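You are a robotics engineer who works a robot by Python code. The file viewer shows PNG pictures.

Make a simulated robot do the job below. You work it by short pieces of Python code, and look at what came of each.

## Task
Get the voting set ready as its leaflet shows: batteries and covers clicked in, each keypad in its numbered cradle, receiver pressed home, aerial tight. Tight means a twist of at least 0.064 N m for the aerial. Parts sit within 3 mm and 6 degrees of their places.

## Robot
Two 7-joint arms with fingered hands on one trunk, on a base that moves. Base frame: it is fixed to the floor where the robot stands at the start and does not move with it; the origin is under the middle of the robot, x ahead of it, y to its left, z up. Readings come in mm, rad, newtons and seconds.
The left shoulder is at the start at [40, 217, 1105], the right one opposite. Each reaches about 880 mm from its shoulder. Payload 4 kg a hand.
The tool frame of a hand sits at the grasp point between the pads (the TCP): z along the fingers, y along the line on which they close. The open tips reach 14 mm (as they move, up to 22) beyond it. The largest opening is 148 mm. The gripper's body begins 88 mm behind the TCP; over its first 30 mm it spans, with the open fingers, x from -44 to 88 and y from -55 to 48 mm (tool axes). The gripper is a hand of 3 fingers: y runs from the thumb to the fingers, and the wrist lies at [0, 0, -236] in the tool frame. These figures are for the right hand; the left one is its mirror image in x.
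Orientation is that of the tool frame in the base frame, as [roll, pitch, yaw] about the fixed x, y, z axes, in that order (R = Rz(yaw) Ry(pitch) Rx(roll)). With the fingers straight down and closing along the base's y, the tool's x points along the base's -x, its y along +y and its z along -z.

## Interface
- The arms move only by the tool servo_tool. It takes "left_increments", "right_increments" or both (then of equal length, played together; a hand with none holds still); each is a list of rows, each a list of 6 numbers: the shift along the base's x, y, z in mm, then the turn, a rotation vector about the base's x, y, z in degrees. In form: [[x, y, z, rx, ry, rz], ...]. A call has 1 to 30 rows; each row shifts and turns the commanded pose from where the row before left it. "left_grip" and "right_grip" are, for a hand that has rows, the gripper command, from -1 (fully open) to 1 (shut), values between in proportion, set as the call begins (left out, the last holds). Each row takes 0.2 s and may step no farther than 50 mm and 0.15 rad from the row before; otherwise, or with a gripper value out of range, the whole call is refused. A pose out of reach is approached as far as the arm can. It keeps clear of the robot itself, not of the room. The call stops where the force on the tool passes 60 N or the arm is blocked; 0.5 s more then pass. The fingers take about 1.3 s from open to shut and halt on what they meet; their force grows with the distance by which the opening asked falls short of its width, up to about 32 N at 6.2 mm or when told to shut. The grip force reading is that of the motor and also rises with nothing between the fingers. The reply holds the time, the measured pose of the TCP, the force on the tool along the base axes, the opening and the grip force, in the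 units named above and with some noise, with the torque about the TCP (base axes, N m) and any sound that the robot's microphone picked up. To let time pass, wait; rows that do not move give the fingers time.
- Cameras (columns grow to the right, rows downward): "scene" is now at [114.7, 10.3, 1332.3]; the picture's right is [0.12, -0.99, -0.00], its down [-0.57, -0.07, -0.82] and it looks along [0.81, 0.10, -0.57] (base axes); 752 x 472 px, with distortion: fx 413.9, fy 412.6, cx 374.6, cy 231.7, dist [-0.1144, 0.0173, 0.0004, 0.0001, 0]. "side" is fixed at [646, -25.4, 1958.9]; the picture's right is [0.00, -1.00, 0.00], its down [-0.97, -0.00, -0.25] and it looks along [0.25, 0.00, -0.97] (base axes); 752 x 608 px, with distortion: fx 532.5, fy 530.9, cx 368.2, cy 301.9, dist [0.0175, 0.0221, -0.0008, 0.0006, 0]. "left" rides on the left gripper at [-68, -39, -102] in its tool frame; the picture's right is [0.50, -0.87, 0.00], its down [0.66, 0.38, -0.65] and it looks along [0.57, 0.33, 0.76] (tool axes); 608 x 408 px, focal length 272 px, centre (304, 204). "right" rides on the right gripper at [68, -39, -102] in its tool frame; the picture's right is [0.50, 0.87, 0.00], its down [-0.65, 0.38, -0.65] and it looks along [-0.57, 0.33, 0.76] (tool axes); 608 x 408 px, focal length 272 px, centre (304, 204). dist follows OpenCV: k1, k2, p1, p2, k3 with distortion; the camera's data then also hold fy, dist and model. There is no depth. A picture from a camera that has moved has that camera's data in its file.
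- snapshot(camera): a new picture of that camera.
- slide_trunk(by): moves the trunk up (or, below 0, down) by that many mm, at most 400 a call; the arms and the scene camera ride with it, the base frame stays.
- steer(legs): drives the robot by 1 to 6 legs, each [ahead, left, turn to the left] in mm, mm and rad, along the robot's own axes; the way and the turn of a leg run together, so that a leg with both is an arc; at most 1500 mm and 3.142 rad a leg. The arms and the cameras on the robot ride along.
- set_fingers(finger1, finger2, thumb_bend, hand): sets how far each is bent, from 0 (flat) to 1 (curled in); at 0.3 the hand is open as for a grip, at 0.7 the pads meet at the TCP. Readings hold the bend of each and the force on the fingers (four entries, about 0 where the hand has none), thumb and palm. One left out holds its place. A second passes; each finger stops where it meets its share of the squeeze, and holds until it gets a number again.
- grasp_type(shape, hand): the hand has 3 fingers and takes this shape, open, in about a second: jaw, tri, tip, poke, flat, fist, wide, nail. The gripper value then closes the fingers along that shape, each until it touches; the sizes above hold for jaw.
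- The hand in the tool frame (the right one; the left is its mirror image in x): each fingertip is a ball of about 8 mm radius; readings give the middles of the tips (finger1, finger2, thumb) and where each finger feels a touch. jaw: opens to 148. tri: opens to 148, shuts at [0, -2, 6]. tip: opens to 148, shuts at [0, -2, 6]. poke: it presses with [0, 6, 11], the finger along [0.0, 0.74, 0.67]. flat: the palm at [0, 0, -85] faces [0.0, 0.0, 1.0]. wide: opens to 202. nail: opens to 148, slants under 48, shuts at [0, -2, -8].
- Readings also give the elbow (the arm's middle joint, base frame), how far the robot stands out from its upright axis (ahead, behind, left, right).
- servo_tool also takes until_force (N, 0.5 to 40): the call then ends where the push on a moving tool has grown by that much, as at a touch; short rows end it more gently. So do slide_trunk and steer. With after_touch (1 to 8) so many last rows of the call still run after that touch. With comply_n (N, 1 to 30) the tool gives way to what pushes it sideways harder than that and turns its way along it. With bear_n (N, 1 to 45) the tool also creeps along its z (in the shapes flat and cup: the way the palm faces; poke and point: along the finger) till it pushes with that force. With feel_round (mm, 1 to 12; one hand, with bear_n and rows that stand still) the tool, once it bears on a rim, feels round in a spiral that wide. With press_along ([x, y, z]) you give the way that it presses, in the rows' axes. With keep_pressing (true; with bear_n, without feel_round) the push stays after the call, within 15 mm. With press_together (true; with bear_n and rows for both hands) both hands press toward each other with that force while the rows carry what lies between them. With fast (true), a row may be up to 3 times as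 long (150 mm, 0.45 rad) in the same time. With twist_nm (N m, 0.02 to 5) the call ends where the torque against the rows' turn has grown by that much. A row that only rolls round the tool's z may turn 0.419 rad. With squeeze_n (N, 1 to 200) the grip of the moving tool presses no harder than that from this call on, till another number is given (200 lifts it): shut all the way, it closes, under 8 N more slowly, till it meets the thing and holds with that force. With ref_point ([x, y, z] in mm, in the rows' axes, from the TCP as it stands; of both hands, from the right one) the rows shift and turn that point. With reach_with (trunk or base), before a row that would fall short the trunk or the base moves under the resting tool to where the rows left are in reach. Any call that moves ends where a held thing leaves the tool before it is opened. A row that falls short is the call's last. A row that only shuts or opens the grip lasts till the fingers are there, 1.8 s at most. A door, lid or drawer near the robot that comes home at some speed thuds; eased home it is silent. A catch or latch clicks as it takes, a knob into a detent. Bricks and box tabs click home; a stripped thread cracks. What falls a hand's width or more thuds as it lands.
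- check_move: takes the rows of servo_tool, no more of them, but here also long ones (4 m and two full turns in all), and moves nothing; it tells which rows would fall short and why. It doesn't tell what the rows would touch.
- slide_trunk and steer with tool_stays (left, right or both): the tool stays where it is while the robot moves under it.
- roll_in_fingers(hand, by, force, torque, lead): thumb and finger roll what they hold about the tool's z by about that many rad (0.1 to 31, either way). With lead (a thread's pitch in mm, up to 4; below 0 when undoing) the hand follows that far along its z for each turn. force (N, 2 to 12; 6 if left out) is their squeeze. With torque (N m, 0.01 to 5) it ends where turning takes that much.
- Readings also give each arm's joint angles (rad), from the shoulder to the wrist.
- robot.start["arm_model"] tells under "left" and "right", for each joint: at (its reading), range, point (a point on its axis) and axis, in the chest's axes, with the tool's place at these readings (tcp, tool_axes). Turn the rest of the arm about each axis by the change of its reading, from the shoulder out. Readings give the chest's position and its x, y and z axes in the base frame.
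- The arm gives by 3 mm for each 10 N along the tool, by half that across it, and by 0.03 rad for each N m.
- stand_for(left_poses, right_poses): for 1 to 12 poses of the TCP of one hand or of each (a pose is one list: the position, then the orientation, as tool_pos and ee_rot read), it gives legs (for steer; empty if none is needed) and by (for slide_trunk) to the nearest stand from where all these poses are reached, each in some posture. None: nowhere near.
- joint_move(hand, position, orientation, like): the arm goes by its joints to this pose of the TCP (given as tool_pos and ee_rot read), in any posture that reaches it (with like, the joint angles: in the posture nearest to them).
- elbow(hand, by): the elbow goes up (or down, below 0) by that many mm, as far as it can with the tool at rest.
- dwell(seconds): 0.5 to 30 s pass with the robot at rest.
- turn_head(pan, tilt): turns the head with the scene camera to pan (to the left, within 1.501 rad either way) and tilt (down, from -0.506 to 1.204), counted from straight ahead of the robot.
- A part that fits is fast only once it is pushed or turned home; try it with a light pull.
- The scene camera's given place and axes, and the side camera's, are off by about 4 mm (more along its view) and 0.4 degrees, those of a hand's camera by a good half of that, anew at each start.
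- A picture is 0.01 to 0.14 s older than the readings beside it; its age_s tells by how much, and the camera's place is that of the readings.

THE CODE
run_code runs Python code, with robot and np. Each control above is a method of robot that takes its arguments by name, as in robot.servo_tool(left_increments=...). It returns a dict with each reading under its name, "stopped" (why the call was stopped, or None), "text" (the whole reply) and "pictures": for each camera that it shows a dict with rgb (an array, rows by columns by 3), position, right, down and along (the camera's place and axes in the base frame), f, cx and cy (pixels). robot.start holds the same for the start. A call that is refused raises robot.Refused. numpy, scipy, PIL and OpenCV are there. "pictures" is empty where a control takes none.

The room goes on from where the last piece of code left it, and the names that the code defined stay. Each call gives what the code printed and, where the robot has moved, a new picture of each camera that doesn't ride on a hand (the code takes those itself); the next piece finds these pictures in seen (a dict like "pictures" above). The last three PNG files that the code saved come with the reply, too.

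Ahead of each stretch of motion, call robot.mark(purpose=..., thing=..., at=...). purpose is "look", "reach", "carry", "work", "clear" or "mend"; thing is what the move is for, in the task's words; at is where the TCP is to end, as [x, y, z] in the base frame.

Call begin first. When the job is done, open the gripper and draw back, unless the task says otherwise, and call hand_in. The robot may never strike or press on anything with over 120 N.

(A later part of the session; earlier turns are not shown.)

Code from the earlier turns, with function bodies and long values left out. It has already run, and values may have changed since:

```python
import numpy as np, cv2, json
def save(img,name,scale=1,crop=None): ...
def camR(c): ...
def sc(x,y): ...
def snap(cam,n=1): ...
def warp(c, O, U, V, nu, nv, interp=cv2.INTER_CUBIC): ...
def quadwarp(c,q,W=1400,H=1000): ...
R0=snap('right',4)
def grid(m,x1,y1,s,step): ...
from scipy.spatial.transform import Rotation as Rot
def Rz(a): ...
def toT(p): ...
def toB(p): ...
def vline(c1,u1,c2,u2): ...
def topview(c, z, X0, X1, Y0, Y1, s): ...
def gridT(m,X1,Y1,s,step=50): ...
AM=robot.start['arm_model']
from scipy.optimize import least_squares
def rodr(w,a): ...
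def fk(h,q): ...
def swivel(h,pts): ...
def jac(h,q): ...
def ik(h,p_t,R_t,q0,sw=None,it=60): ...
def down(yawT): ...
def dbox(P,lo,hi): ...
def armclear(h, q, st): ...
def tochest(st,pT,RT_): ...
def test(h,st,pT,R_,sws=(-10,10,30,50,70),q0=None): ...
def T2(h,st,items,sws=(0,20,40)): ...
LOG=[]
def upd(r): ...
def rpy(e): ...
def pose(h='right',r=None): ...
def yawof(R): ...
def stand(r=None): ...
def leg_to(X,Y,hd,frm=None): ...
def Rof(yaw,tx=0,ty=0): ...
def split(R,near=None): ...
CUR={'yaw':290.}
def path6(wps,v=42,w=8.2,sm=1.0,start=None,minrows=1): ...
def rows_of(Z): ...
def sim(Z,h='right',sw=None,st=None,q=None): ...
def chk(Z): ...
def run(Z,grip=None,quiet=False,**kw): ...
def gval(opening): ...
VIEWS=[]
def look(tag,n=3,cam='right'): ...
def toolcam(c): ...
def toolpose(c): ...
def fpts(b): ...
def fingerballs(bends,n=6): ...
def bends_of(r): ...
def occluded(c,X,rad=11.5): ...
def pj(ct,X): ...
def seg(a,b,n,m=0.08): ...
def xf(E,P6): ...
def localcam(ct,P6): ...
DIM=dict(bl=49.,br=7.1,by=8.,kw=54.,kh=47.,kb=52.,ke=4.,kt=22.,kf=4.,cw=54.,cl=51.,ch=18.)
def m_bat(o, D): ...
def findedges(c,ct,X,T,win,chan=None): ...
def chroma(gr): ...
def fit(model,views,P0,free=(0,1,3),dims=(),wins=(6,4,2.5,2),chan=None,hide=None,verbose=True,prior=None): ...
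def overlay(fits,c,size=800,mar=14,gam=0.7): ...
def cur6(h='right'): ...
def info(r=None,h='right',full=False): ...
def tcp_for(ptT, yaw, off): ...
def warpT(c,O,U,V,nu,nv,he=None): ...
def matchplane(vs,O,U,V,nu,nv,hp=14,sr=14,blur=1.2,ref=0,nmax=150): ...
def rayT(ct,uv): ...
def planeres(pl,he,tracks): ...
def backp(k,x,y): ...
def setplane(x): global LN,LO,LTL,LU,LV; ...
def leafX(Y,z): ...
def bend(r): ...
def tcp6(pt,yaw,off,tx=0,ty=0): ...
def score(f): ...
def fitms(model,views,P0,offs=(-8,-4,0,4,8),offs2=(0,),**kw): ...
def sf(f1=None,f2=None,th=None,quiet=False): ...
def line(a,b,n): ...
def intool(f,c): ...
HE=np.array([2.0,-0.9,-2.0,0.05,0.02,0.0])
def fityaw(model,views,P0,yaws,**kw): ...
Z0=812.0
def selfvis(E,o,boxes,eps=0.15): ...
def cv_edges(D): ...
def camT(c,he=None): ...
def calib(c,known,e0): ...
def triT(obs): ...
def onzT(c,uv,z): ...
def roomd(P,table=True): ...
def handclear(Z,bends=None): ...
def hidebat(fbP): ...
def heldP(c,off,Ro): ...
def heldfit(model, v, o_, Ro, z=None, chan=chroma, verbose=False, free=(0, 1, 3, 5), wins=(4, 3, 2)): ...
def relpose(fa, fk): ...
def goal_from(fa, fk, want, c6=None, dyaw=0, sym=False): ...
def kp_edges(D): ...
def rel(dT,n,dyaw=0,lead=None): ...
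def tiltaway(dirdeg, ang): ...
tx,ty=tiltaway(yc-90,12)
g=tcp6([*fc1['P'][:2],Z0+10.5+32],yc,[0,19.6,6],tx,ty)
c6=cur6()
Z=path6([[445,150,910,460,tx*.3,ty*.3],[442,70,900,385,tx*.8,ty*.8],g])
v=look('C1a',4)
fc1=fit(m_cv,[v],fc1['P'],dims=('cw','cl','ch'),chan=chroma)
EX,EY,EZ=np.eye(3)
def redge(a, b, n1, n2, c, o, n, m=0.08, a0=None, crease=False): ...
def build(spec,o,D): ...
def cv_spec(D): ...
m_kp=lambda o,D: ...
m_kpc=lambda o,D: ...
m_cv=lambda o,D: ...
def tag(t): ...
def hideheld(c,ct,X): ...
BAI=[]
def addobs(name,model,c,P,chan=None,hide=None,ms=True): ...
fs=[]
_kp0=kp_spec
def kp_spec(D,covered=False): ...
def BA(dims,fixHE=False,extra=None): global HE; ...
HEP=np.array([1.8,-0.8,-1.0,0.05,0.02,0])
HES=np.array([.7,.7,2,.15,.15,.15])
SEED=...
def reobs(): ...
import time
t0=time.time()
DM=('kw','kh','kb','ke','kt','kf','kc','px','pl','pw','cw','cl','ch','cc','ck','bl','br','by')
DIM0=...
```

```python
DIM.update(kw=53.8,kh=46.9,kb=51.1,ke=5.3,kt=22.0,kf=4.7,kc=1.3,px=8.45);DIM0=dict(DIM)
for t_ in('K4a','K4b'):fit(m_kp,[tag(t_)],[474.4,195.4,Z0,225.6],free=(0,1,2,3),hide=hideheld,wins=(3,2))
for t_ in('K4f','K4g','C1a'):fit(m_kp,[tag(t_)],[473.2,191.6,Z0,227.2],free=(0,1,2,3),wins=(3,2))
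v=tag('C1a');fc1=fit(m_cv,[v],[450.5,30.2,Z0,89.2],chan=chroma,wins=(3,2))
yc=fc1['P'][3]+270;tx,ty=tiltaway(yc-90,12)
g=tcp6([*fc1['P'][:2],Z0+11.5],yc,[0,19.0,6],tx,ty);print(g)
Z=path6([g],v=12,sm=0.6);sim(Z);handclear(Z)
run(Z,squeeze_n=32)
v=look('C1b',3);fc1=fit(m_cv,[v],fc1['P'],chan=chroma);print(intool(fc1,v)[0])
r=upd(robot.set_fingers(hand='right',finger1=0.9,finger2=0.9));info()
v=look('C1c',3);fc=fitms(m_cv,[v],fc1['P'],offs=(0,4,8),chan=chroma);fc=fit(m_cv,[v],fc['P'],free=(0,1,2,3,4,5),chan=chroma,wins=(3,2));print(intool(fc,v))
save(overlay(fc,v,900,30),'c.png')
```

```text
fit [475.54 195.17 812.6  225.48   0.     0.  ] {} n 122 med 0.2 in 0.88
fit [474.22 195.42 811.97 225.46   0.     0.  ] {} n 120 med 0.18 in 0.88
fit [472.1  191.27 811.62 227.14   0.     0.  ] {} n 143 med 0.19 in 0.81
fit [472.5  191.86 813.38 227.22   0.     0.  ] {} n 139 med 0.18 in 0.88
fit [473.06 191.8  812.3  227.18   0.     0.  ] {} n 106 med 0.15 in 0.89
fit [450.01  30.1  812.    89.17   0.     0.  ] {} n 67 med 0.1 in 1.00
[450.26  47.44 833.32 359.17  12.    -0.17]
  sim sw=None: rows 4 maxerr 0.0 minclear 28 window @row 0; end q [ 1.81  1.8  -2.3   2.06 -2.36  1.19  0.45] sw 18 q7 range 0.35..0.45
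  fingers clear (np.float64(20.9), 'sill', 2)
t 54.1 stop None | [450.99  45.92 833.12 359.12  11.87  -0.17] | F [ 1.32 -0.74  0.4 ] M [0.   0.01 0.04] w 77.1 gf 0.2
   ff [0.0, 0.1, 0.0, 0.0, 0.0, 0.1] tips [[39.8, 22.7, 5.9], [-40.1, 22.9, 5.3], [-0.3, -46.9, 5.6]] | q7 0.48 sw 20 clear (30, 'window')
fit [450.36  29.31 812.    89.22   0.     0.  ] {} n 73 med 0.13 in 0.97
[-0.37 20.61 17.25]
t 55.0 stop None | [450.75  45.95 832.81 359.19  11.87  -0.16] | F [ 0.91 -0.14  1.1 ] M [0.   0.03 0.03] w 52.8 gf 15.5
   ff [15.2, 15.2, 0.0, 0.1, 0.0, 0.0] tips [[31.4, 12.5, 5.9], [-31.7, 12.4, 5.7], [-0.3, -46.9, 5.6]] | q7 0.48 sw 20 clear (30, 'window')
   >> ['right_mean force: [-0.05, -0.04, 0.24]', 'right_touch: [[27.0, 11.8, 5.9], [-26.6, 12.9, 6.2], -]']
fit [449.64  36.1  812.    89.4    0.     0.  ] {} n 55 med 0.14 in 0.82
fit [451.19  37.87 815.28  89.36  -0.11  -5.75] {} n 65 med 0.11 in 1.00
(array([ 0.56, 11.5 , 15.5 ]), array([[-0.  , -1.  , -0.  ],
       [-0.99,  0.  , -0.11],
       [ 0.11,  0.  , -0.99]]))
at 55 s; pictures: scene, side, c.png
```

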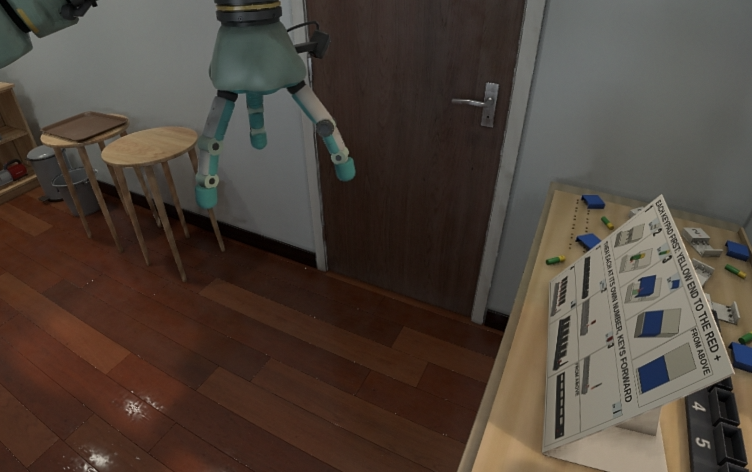

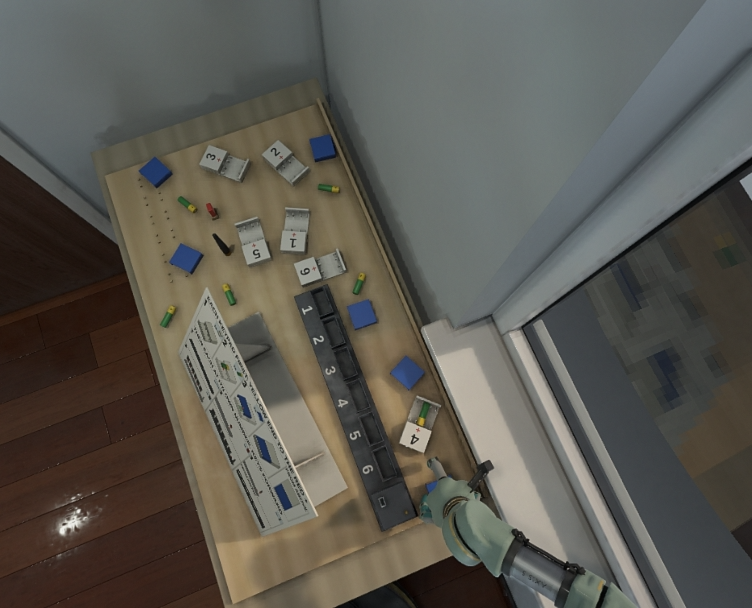

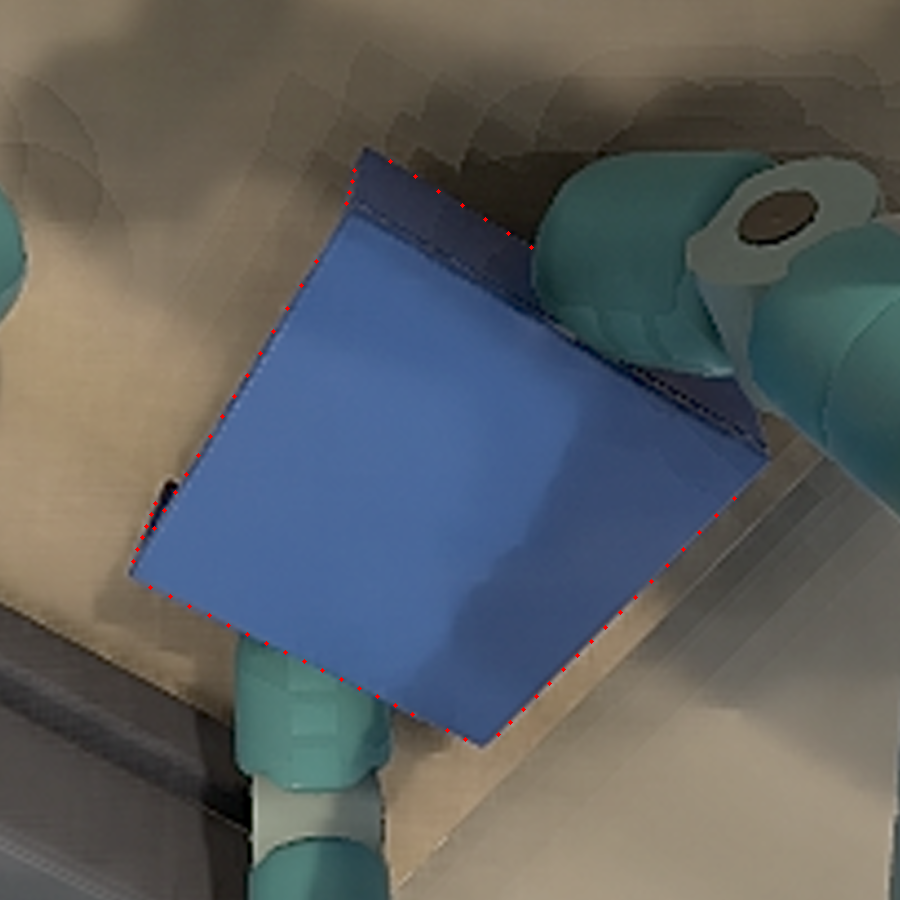

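```python
def RP(P): return Rz(np.radians(P[3]))@Rot.from_euler('xy',P[4:6],degrees=True).as_matrix()
def hidebox(P,lo,hi,mar=1.2):
    def h(c,ct,X):
        R=RP(P);return ~selfvis((X-P[:3])@R,R.T@(ct['position']-P[:3]),[(lo,hi)],-mar)
    return h
def hidecv(P): return hidebox(P,[-25.3,-26.7,0],[25.3,26.7,17.1])
def tcp_hold(o_,Ro,pos,Rw,near):
    # TCP pose that puts a held thing (o_,Ro in the tool) at pos with rotation Rw
    R=Rw@Ro.T;return np.r_[np.array(pos)-R@o_,split(R,near)]
def Ry(a): return Rot.from_euler('y',a,degrees=True).as_matrix()
def cover_goal(o_,Ro,Pk,dx,depth,pitch,near,flip=True,dy=0,low=1):
    # lower edge at the end `low` (+1 head, -1 end wall) lies dx from its wall (negative: short of it), depth under the rim
    Rk=Rz(np.radians(Pk[3]));Rw=Rk@Ry(low*pitch);edge=Pk[:3]+Rk@[low*(DIM['kb']/2+dx),dy,DIM['kt']-depth]
    pos=edge-Rw@[low*DIM['cl']/2,0,0]
    return tcp_hold(o_,Ro,pos,Rw@Rz(np.pi) if flip else Rw,near)
o_,Ro=intool(fc,v);PK=np.array([473.2,191.6,Z0,227.2,0,0])
gh=cover_goal(o_,Ro,PK,-2.5,-9,6,317);gs=cover_goal(o_,Ro,PK,1.5,17.3,0,317);print(gh,gs)
for th in(47,38,30):handclear([gs],[bend(36),bend(36),bend(th)])
robot.mark(purpose='carry',thing='cover',at=toB(gs[:3]).tolist())
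c6=cur6()
Z=path6([np.r_[c6[:2],872,c6[3:]],np.r_[465,150,882,330,gh[4:]],gh],v=30,sm=0.8);sim(Z);handclear(Z);chk(Z)
```

```text
[479.74 199.39 863.21 317.03   8.94  -8.17] [478.33 197.88 833.33 317.02   4.54  -4.1 ]
  fingers clear (np.float64(6.4), 'sill', 0)
  fingers clear (np.float64(7.6), 'sill', 0)
  fingers clear (np.float64(8.5), 'sill', 0)
  sim sw=None: rows 9 maxerr 0.0 minclear 29 window @row 1; end q [ 1.66  1.39 -2.1   1.52 -2.1   1.26  0.96] sw 21 q7 range 0.43..0.96
  fingers clear (np.float64(7.5), 'sill', 9)
  check: every row is in reach
right fingertips at the last pose, as now bent (base frame): [[684.0, -162.0, 855.0], [707.0, -103.0, 855.0], [750.0, -154.0, 867.0]]
at 55 s; pictures: scene, side
```

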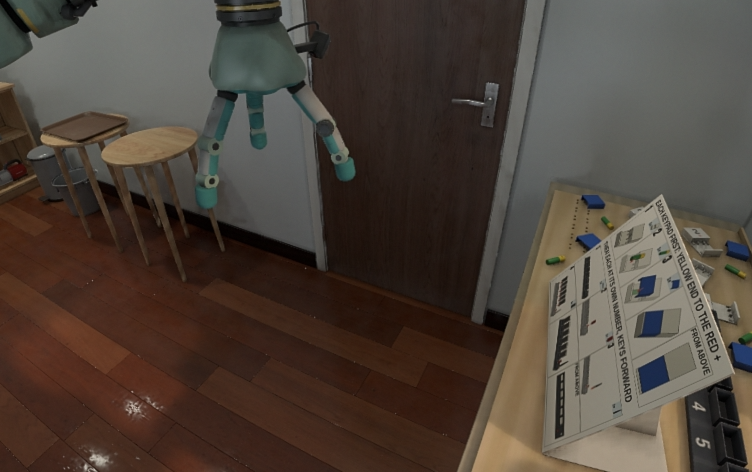

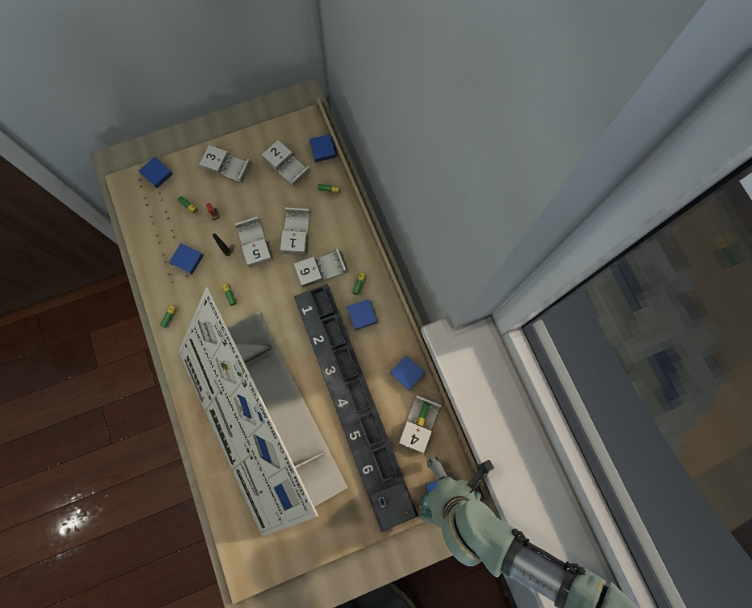

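```python
run(Z)
def see_cover(tagn,o_,Ro,Pk,wins=(4,3,2),n=4):
    v=look(tagn,n);fc=fit(m_cv,[v],heldP(v,o_,Ro),free=(0,1,2,3,4,5),chan=chroma,wins=wins)
    fk=fit(m_kp,[v],Pk,free=(0,1,2,3),hide=hidecv(fc['P']),wins=wins)
    Rk=RP(fk['P']);Rc=Rk.T@RP(fc['P']);d=Rk.T@(fc['P'][:3]-fk['P'][:3])
    if Rc[0,0]<0:Rc=Rc@Rz(np.pi)
    e=Rot.from_matrix(Rc).as_euler('xyz',degrees=True)
    print('  cover in keypad: centre',d,'roll/pitch/yaw',e,'| head edge',d+Rc@[DIM['cl']/2,0,0],'| in tool',intool(fc,v)[0])
    return v,fc,fk
v,fc,fk=see_cover('K4h',o_,Ro,PK)
save(overlay([fk,fc],v,1200),'b.png')
```

```text
t 57.3 stop None | [477.73 199.76 860.97 317.     8.98  -8.29] | F [-0.02 -0.32 -1.1 ] M [0.02 0.01 0.01] w 53.3 gf 15.3
   ff [15.0, 15.0, 0.0, 0.1, 0.0, 0.1] tips [[31.7, 13.4, 6.0], [-32.1, 14.4, 5.8], [-0.3, -46.9, 5.6]] | q7 0.96 sw 19 clear (68, 'sill')
   >> ['right_touch: [[26.8, 13.7, 6.3], [-27.0, 14.8, 6.2], -]']
fit [471.91 192.74 843.08  47.31   0.07  -5.29] {} n 66 med 0.08 in 0.92
fit [474.72 191.72 812.4  227.12   0.     0.  ] {} n 64 med 0.14 in 0.78
  cover in keypad: centre [ 1.17 -2.75 30.67] roll/pitch/yaw [-0.07  5.29  0.19] | head edge [26.41 -2.67 28.33] | in tool [ 0.55 12.69 15.56]
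at 57 s; pictures: scene, side, b.png
```

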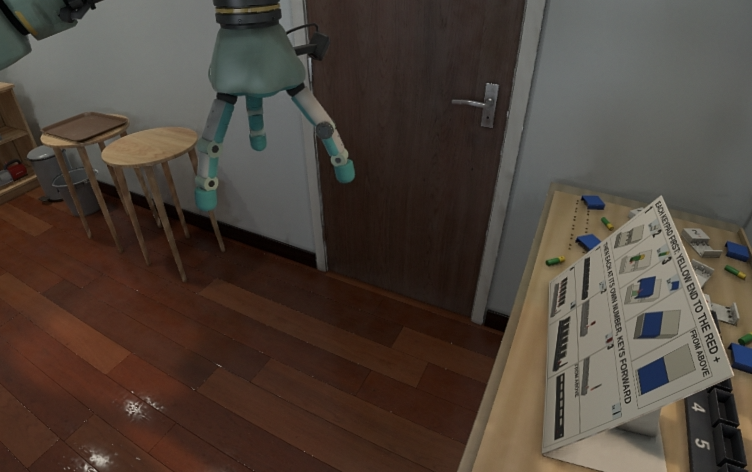

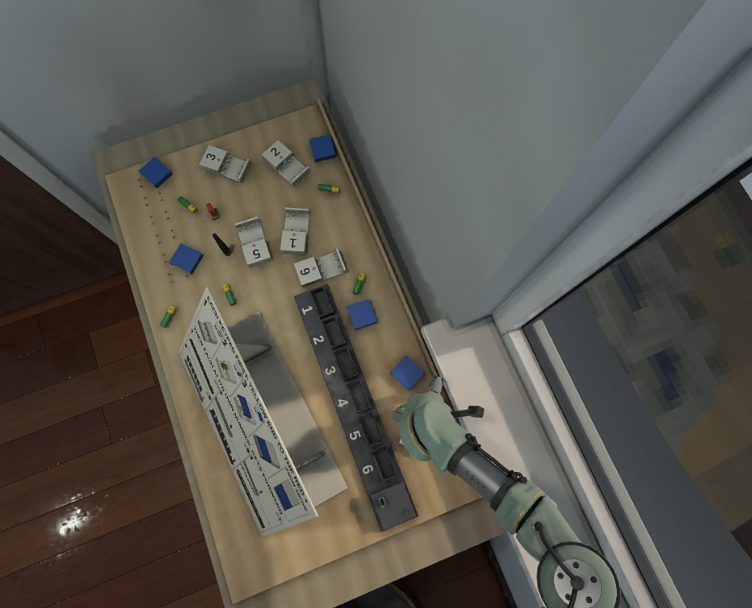

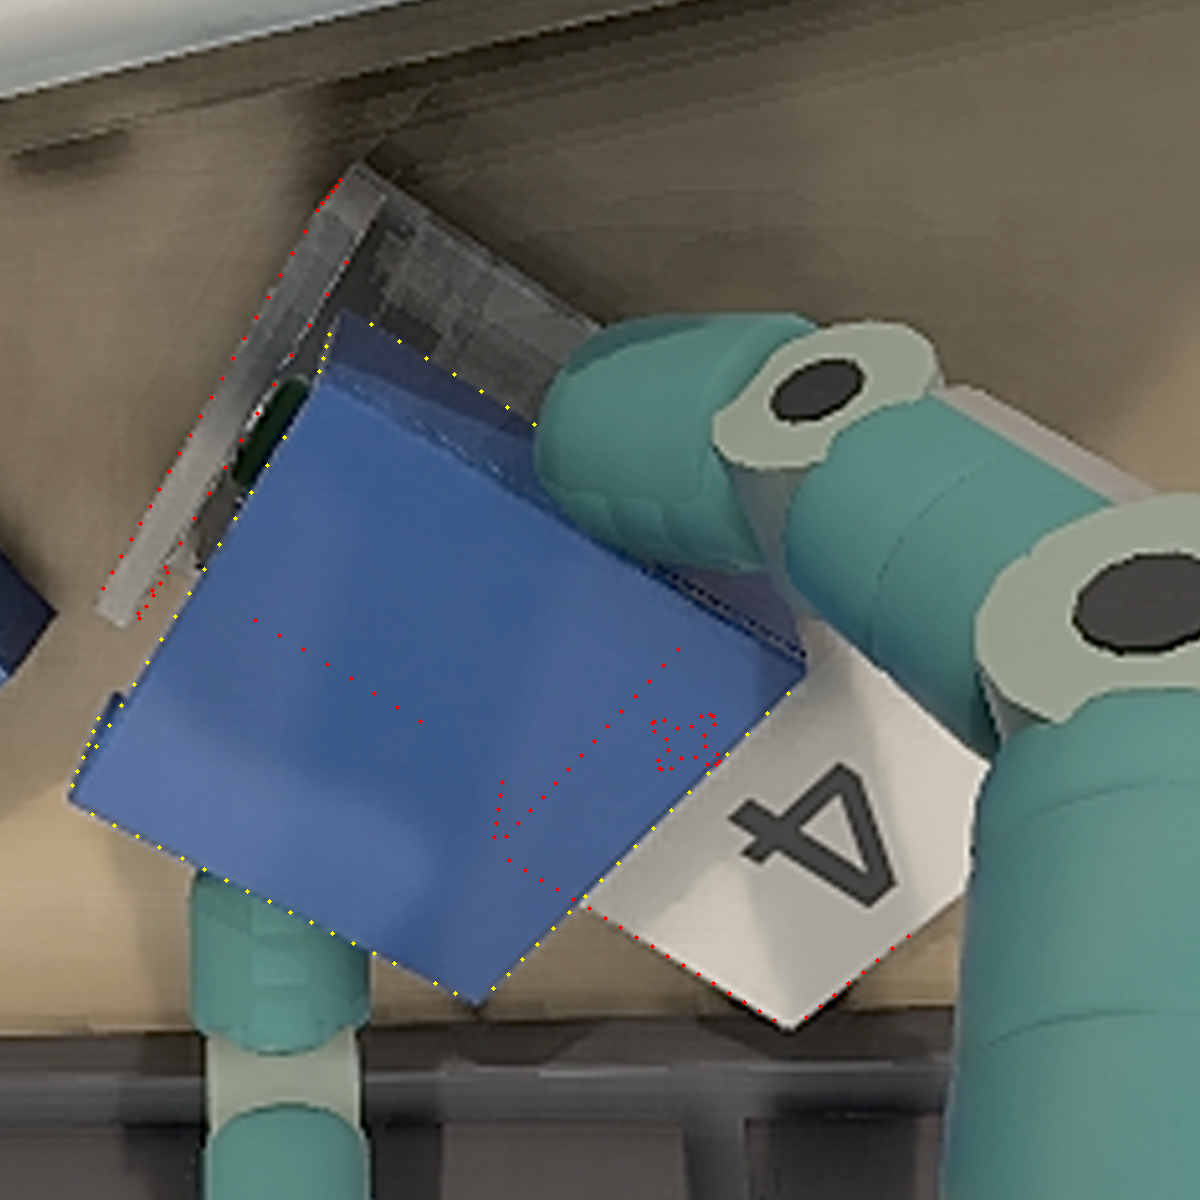

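```python
o_,Ro=intool(fc,v)
g0=cover_goal(o_,Ro,fk['P'],-2.0,-3,6,317);g1=cover_goal(o_,Ro,fk['P'],-2.0,2.5,6,317)
Z=np.vstack([line(cur6(),g0,2),line(g0,g1,2)[1:]])
run(Z,until_force=3)
v,fc,fk=see_cover('K4i',o_,Ro,fk['P'],wins=(5,4,3,2))
save(overlay([fk,fc],v,1200),'b.png')
```

```text
t 58.7 stop None | [483.22 198.15 855.36 316.56   9.21  -9.11] | F [-0.37 -0.39 -0.1 ] M [0.02 0.02 0.03] w 53.3 gf 15.1
Traceback (most recent call last):
  File "code44", line 5, in <module>
    run(Z,until_force=3)
    ~~~^^^^^^^^^^^^^^^^^
  File "code11", line 45, in run
    if not quiet:info()
                 ~~~~^^
  File "code15", line 7, in info
    print('   ff',r[h+'_finger forces'],'tips',r[h+'_fingertips'],'| q7 %.2f'%q[6],'sw %.0f'%np.degrees(swivel(h,fk(h,q)[2])),'clear',armclear(h,q,stand(r))[:2])
                                                                                                                 ~~^^^^^
TypeError: 'dict' object is not callable
at 59 s; pictures: scene, side
```

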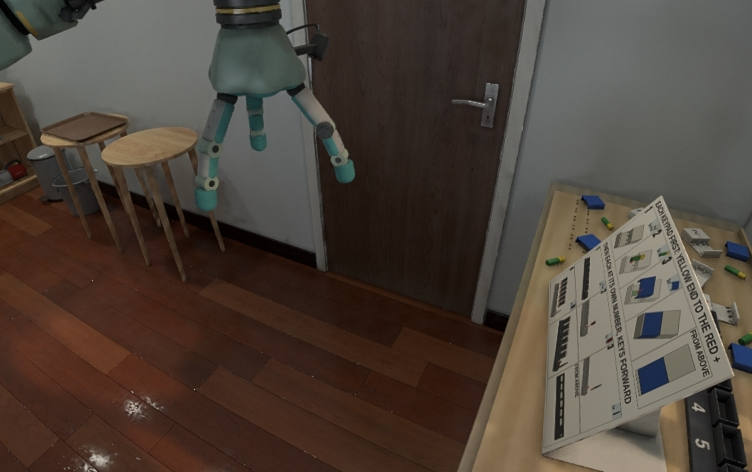

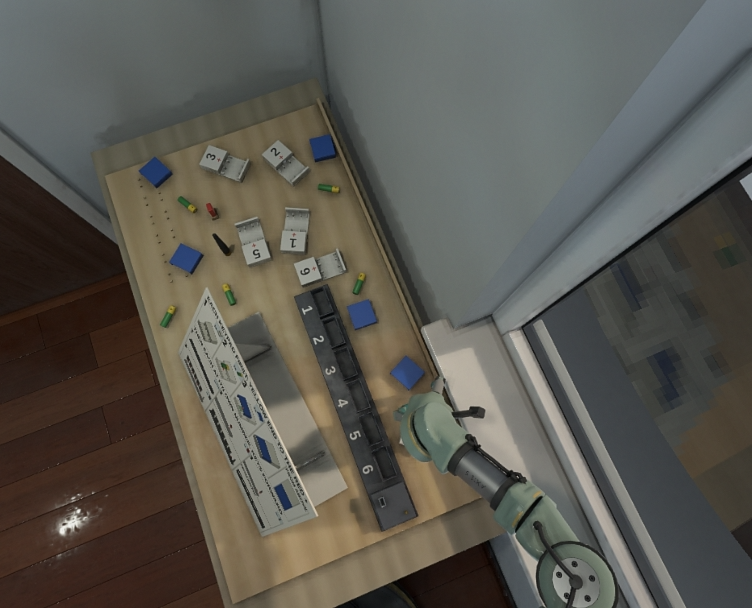

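```python
fK=fk
def fk(h,q):
    m=AM[h];R=np.eye(3);t=np.zeros(3);pts=[];axs=[]
    for i in range(7):
        p=np.array(m['point'][i]);pts.append(R@p+t);axs.append(R@np.array(m['axis'][i]))
        Ri=rodr(m['axis'][i],q[i]-m['at'][i]);t=t+R@(p-Ri@p);R=R@Ri
    return R@np.array(m['tcp'])+t,R@np.array(m['tool_axes']).T,np.array(pts),np.array(axs)
print(g1);info()
v,fc,fK=see_cover('K4i',o_,Ro,fK['P'],wins=(5,4,3,2))
save(overlay([fK,fc],v,1200),'b.png')
```

```text
[481.53 199.8  852.56 316.81   9.42  -8.85]
t 58.7 stop None | [483.22 198.15 855.36 316.56   9.21  -9.11] | F [-0.37 -0.39 -0.1 ] M [0.02 0.02 0.03] w 53.3 gf 15.1
   ff [15.0, 15.0, 0.0, 0.0, 0.1, 0.0] tips [[31.7, 13.4, 6.0], [-32.1, 14.4, 5.8], [-0.3, -46.9, 5.6]] | q7 0.99 sw 20 clear (61, 'sill')
   >> ['right_touch: [[27.0, 12.3, 5.5], [-27.2, 13.6, 6.5], -]']
fit [477.51 191.3  837.27  46.74  -0.18  -6.11] {} n 66 med 0.08 in 0.92
fit [475.6  190.99 812.98 227.21   0.     0.  ] {} n 56 med 0.15 in 0.89
  cover in keypad: centre [-1.52  1.19 24.29] roll/pitch/yaw [ 0.18  6.11 -0.47] | head edge [23.68  0.98 21.59] | in tool [ 0.49 12.73 15.64]
at 59 s; pictures: b.png
```

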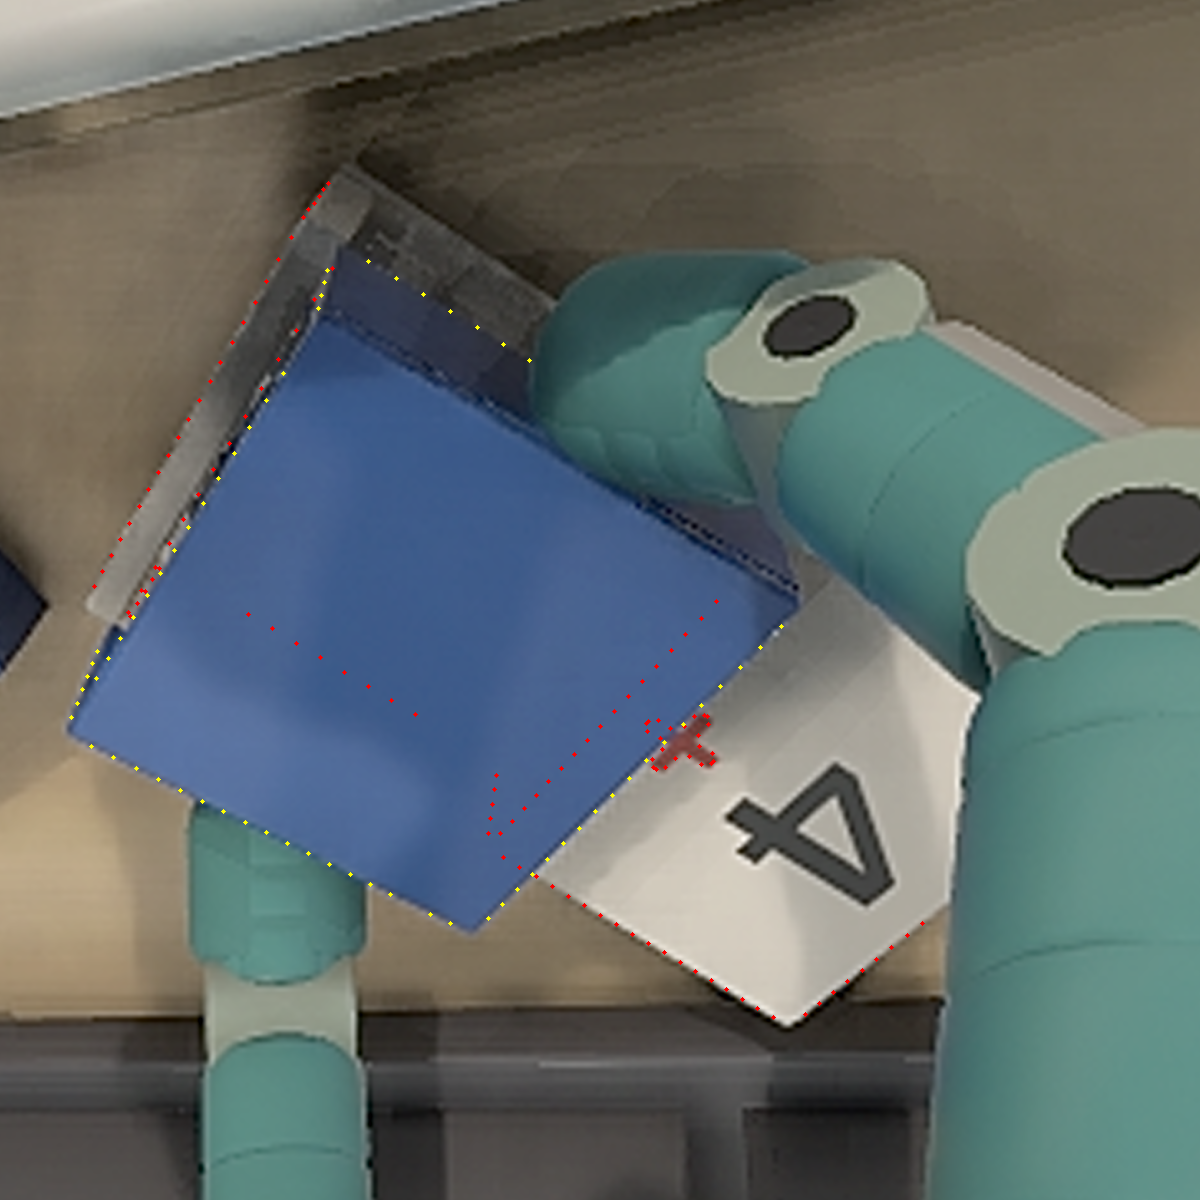

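```python
CMD=[]
_servo=robot.servo_tool
def run(Z,grip=None,quiet=False,**kw):
    rows=rows_of(Z);r=None
    nc=int(np.ceil(len(rows)/30));k=int(np.ceil(len(rows)/nc))
    for i in range(0,len(rows),k):
        a=dict(right_increments=rows[i:i+k],**kw)
        if grip is not None and i==0:a['right_grip']=float(grip)
        r=upd(robot.servo_tool(**a));CUR['yaw']=Z[min(i+k,len(rows))][3]
        if r['stopped']:break
    c6=cur6();CMD.append((Z[0].copy(),Z[-1].copy(),c6,pose()[0],r['stopped']))
    if not quiet:info();print('   miss',c6-Z[-1],'| tcp reading miss',pose()[0]-Z[-1][:3])
    return r
o_,Ro=intool(fc,v);Pk=fK['P']
G=lambda dx,dep,pi:cover_goal(o_,Ro,Pk,dx,dep,pi,317)
Z=np.array([cur6(),G(-1.9,2,6),G(-1.0,3,6),G(0.3,3,6),G(1.0,3,5.5),G(1.3,3,3.5),G(1.6,3.2,1.5),G(1.6,4.5,0),G(1.4,6.5,0),G(1.4,8,0)])
run(Z,until_force=4)
v,fc,fK=see_cover('K4j',o_,Ro,Pk+np.r_[RP(Pk)[:,0]*1.3,0,0,0],wins=(5,4,3,2))
save(overlay([fK,fc],v,1200),'b.png')
```

```text
t 61.0 stop None | [481.56 199.54 843.98 317.1    5.12  -4.42] | F [ 0.35  0.08 -0.2 ] M [ 0.01  0.01 -0.01] w 53.3 gf 15.2
   ff [15.0, 14.9, 0.0, 0.0, 0.0, 0.0] tips [[31.7, 13.4, 6.0], [-32.1, 14.4, 5.8], [-0.3, -46.9, 5.6]] | q7 0.83 sw 22 clear (48, 'sill')
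   >> ['right_touch: [[26.7, 12.8, 5.9], [-27.2, 14.0, 6.7], -]']
   miss [ 0.08  1.49 -0.04  0.06  0.2   0.33] | tcp reading miss [ 0.9   0.9  -0.52]
fit [474.58 191.31 827.    47.38   0.32   0.06] {} n 65 med 0.07 in 0.97
fit [474.04 190.89 813.59 227.28   0.     0.  ] {} n 70 med 0.11 in 0.81
  cover in keypad: centre [-0.67  0.11 13.41] roll/pitch/yaw [-0.32 -0.06  0.1 ] | head edge [24.68  0.16 13.44] | in tool [ 0.56 12.71 15.59]
at 61 s; pictures: scene, side, b.png
```

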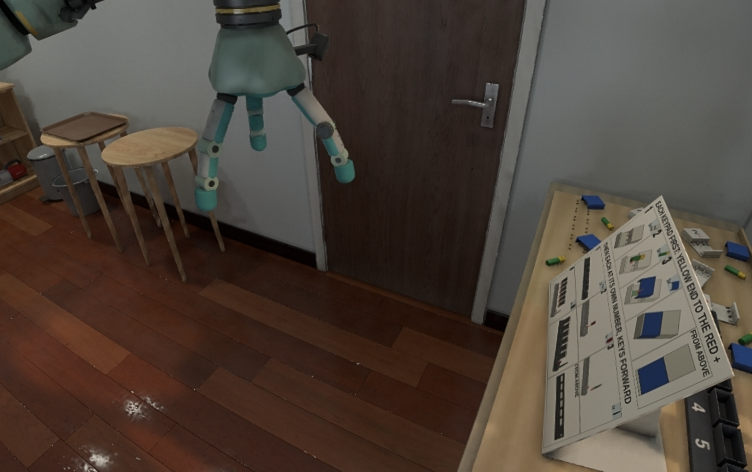

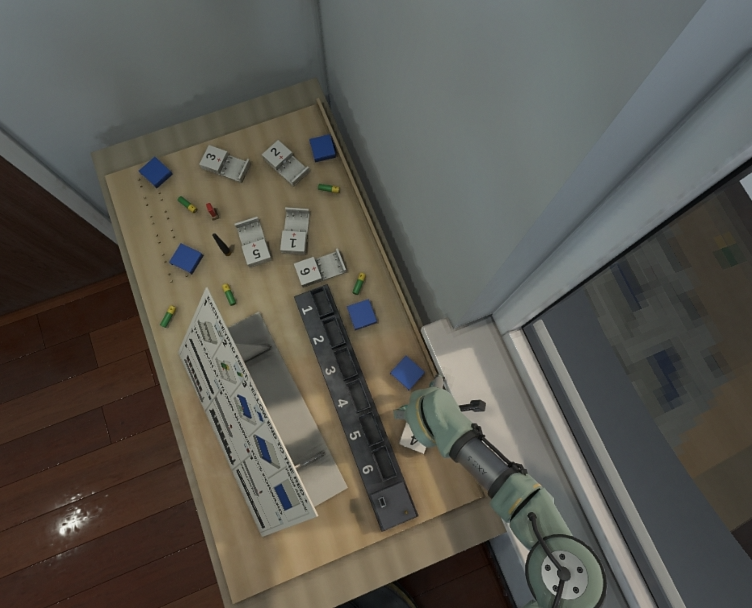

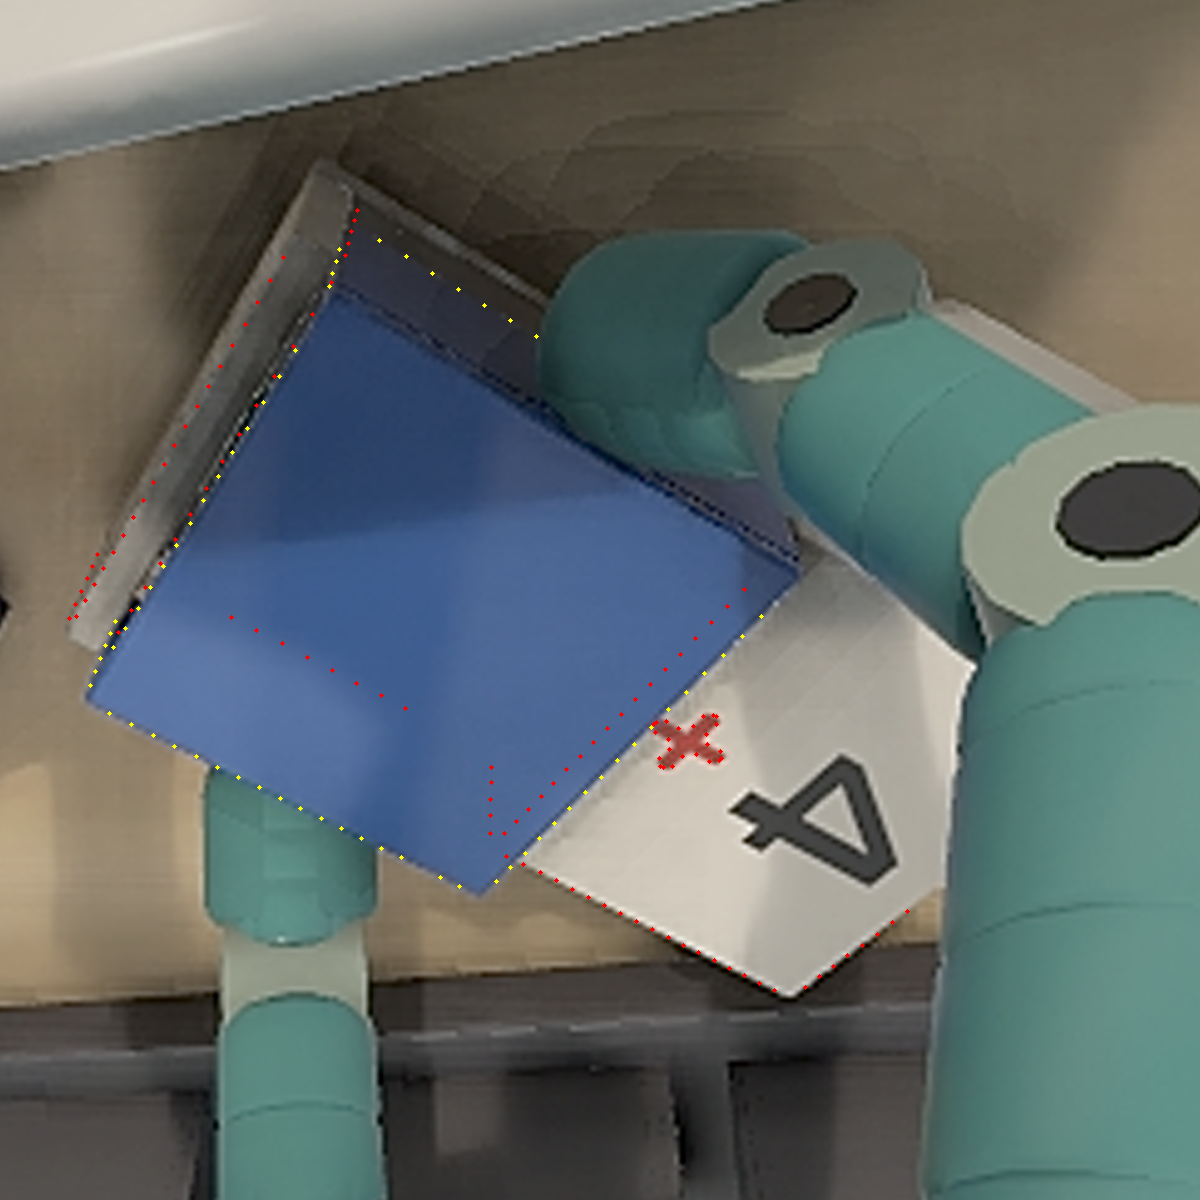

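```python
robot.mark(purpose='work',thing='cover',at=toB([481.5,199.5,834]).tolist())
run(rel([0,0,-16],10),until_force=18)
v,fc,fK=see_cover('K4k',o_,Ro,fK['P'],wins=(6,4,3,2))
save(overlay([fK,fc],v,1200),'b.png')
```

```text
t 63.4 stop None | [480.82 198.91 831.59 317.11   5.19  -4.36] | F [ 1.29 -1.91 12.2 ] M [-0.12  0.09  0.02] w 52.3 gf 17.6
   ff [17.9, 16.6, 0.0, 0.0, 0.1, 0.0] tips [[32.3, 12.7, 5.8], [-32.5, 13.7, 4.8], [-0.3, -46.9, 5.6]] | q7 0.83 sw 23 clear (40, 'sill')
   >> ['right_touch: [[25.5, 13.1, 4.2], [-26.8, 13.4, 4.3], -]', 'heard: snap']
   miss [-0.73 -0.63  3.61  0.01  0.06  0.06] | tcp reading miss [0.06 0.46 3.92]
fit [474.71 190.93 816.94  47.53   0.75   0.28] {} n 67 med 0.11 in 0.93
fit [474.45 190.81 812.13 227.31   0.     0.  ] {} n 74 med 0.11 in 0.89
  cover in keypad: centre [-0.27  0.11  4.82] roll/pitch/yaw [-0.75 -0.28  0.22] | head edge [25.08  0.2   4.94] | in tool [ 1.04 11.66 13.36]
at 63 s; pictures: scene, side, b.png
```

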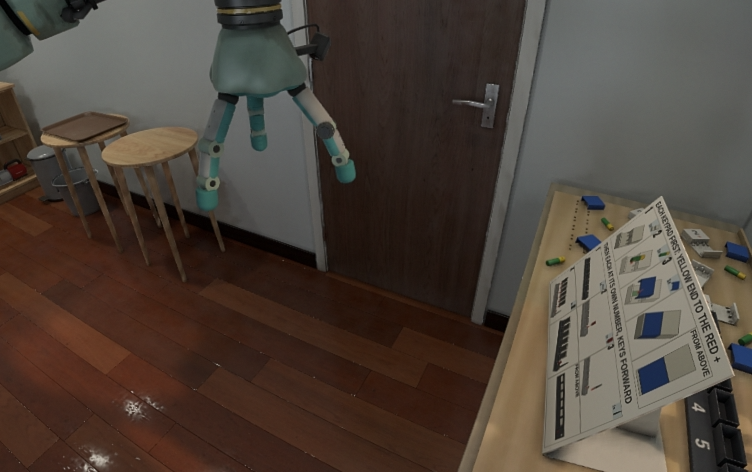

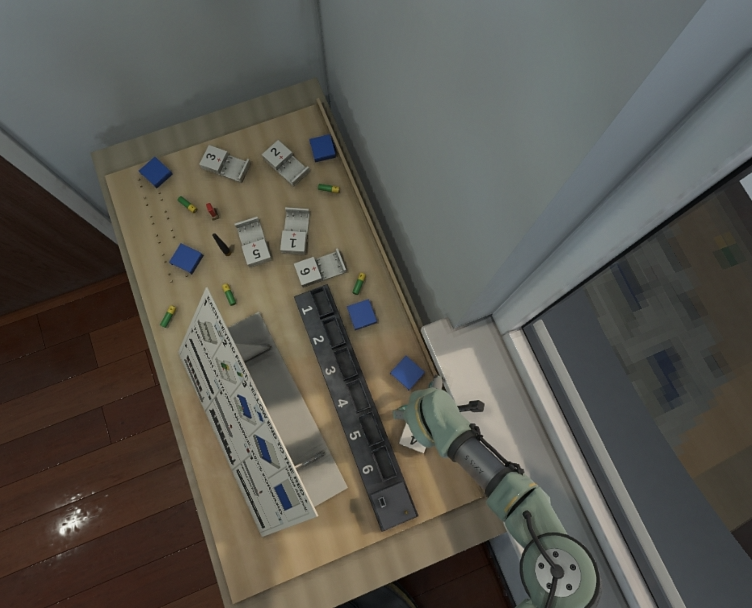

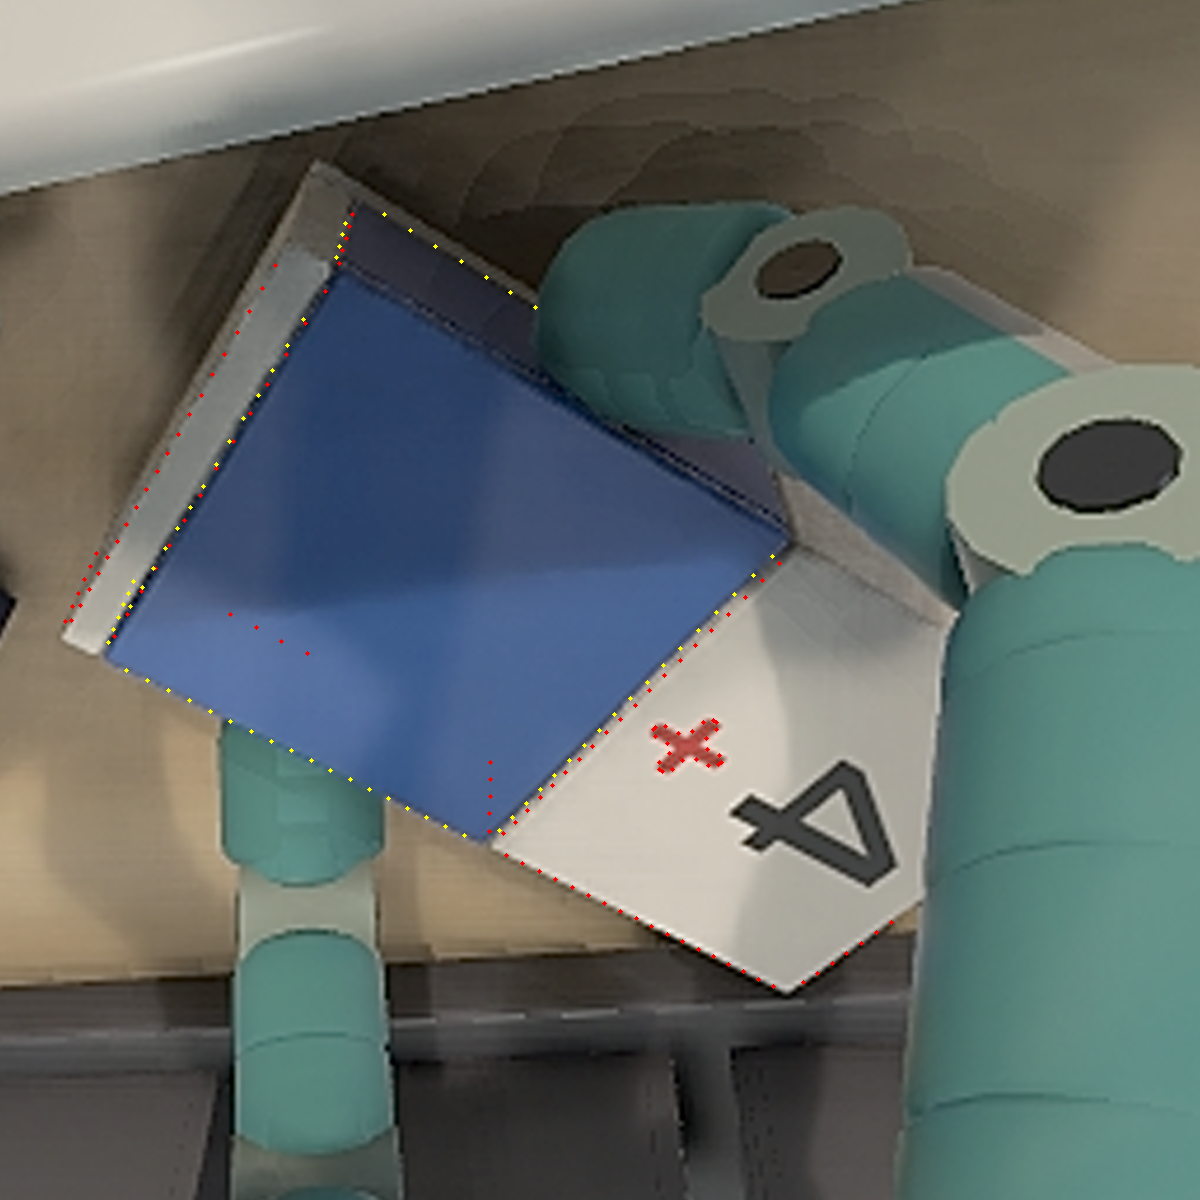

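```python
DIM.update(kb=51.6,ke=4.8);DIM0=dict(DIM)
run(rel([0,0,13],4))
v=look('K4l',4);fc=fit(m_cv,[v],heldP(v,*intool(fc,VIEWS[-2])),free=(0,1,2,3,4,5),chan=chroma);print(intool(fc,v))
P_=fK['P'].copy();P_[:3]=fc['P'][:3]-[0,0,4.8];P_[5]=-fc['P'][5]
fK2=fit(m_kpc,[v],P_,free=(0,1,2,3,5))
r=upd(robot.snapshot(camera='right')) if False else None
save(overlay([fK2,fc],v,1000),'b.png')
```

```text
t 64.7 stop None | [479.66 198.66 839.67 317.05   5.15  -4.53] | F [-0.34  0.24 -0.2 ] M [ 0.   -0.02 -0.01] w 53.0 gf 16.1
   ff [15.5, 15.5, 0.0, 0.1, 0.0, 0.0] tips [[32.3, 12.7, 5.8], [-32.1, 13.3, 5.9], [-0.3, -46.9, 5.6]] | q7 0.84 sw 22 clear (46, 'sill')
   >> ['right_touch: [[26.9, 13.2, 5.4], [-27.3, 12.7, 5.7], -]']
   miss [-1.16 -0.25 -4.92 -0.05 -0.03 -0.17] | tcp reading miss [-0.02 -0.42 -4.19]
fit [473.66 190.88 823.8   46.88   0.55  -3.12] {} n 63 med 0.11 in 0.97
(array([ 0.96, 11.61, 14.58]), array([[ 0.  , -1.  ,  0.01],
       [-1.  , -0.  , -0.07],
       [ 0.07, -0.01, -1.  ]]))
fit [473.28 191.12 818.58 227.21   0.     2.93] {} n 98 med 0.13 in 0.87
at 65 s; pictures: scene, side, b.png
```

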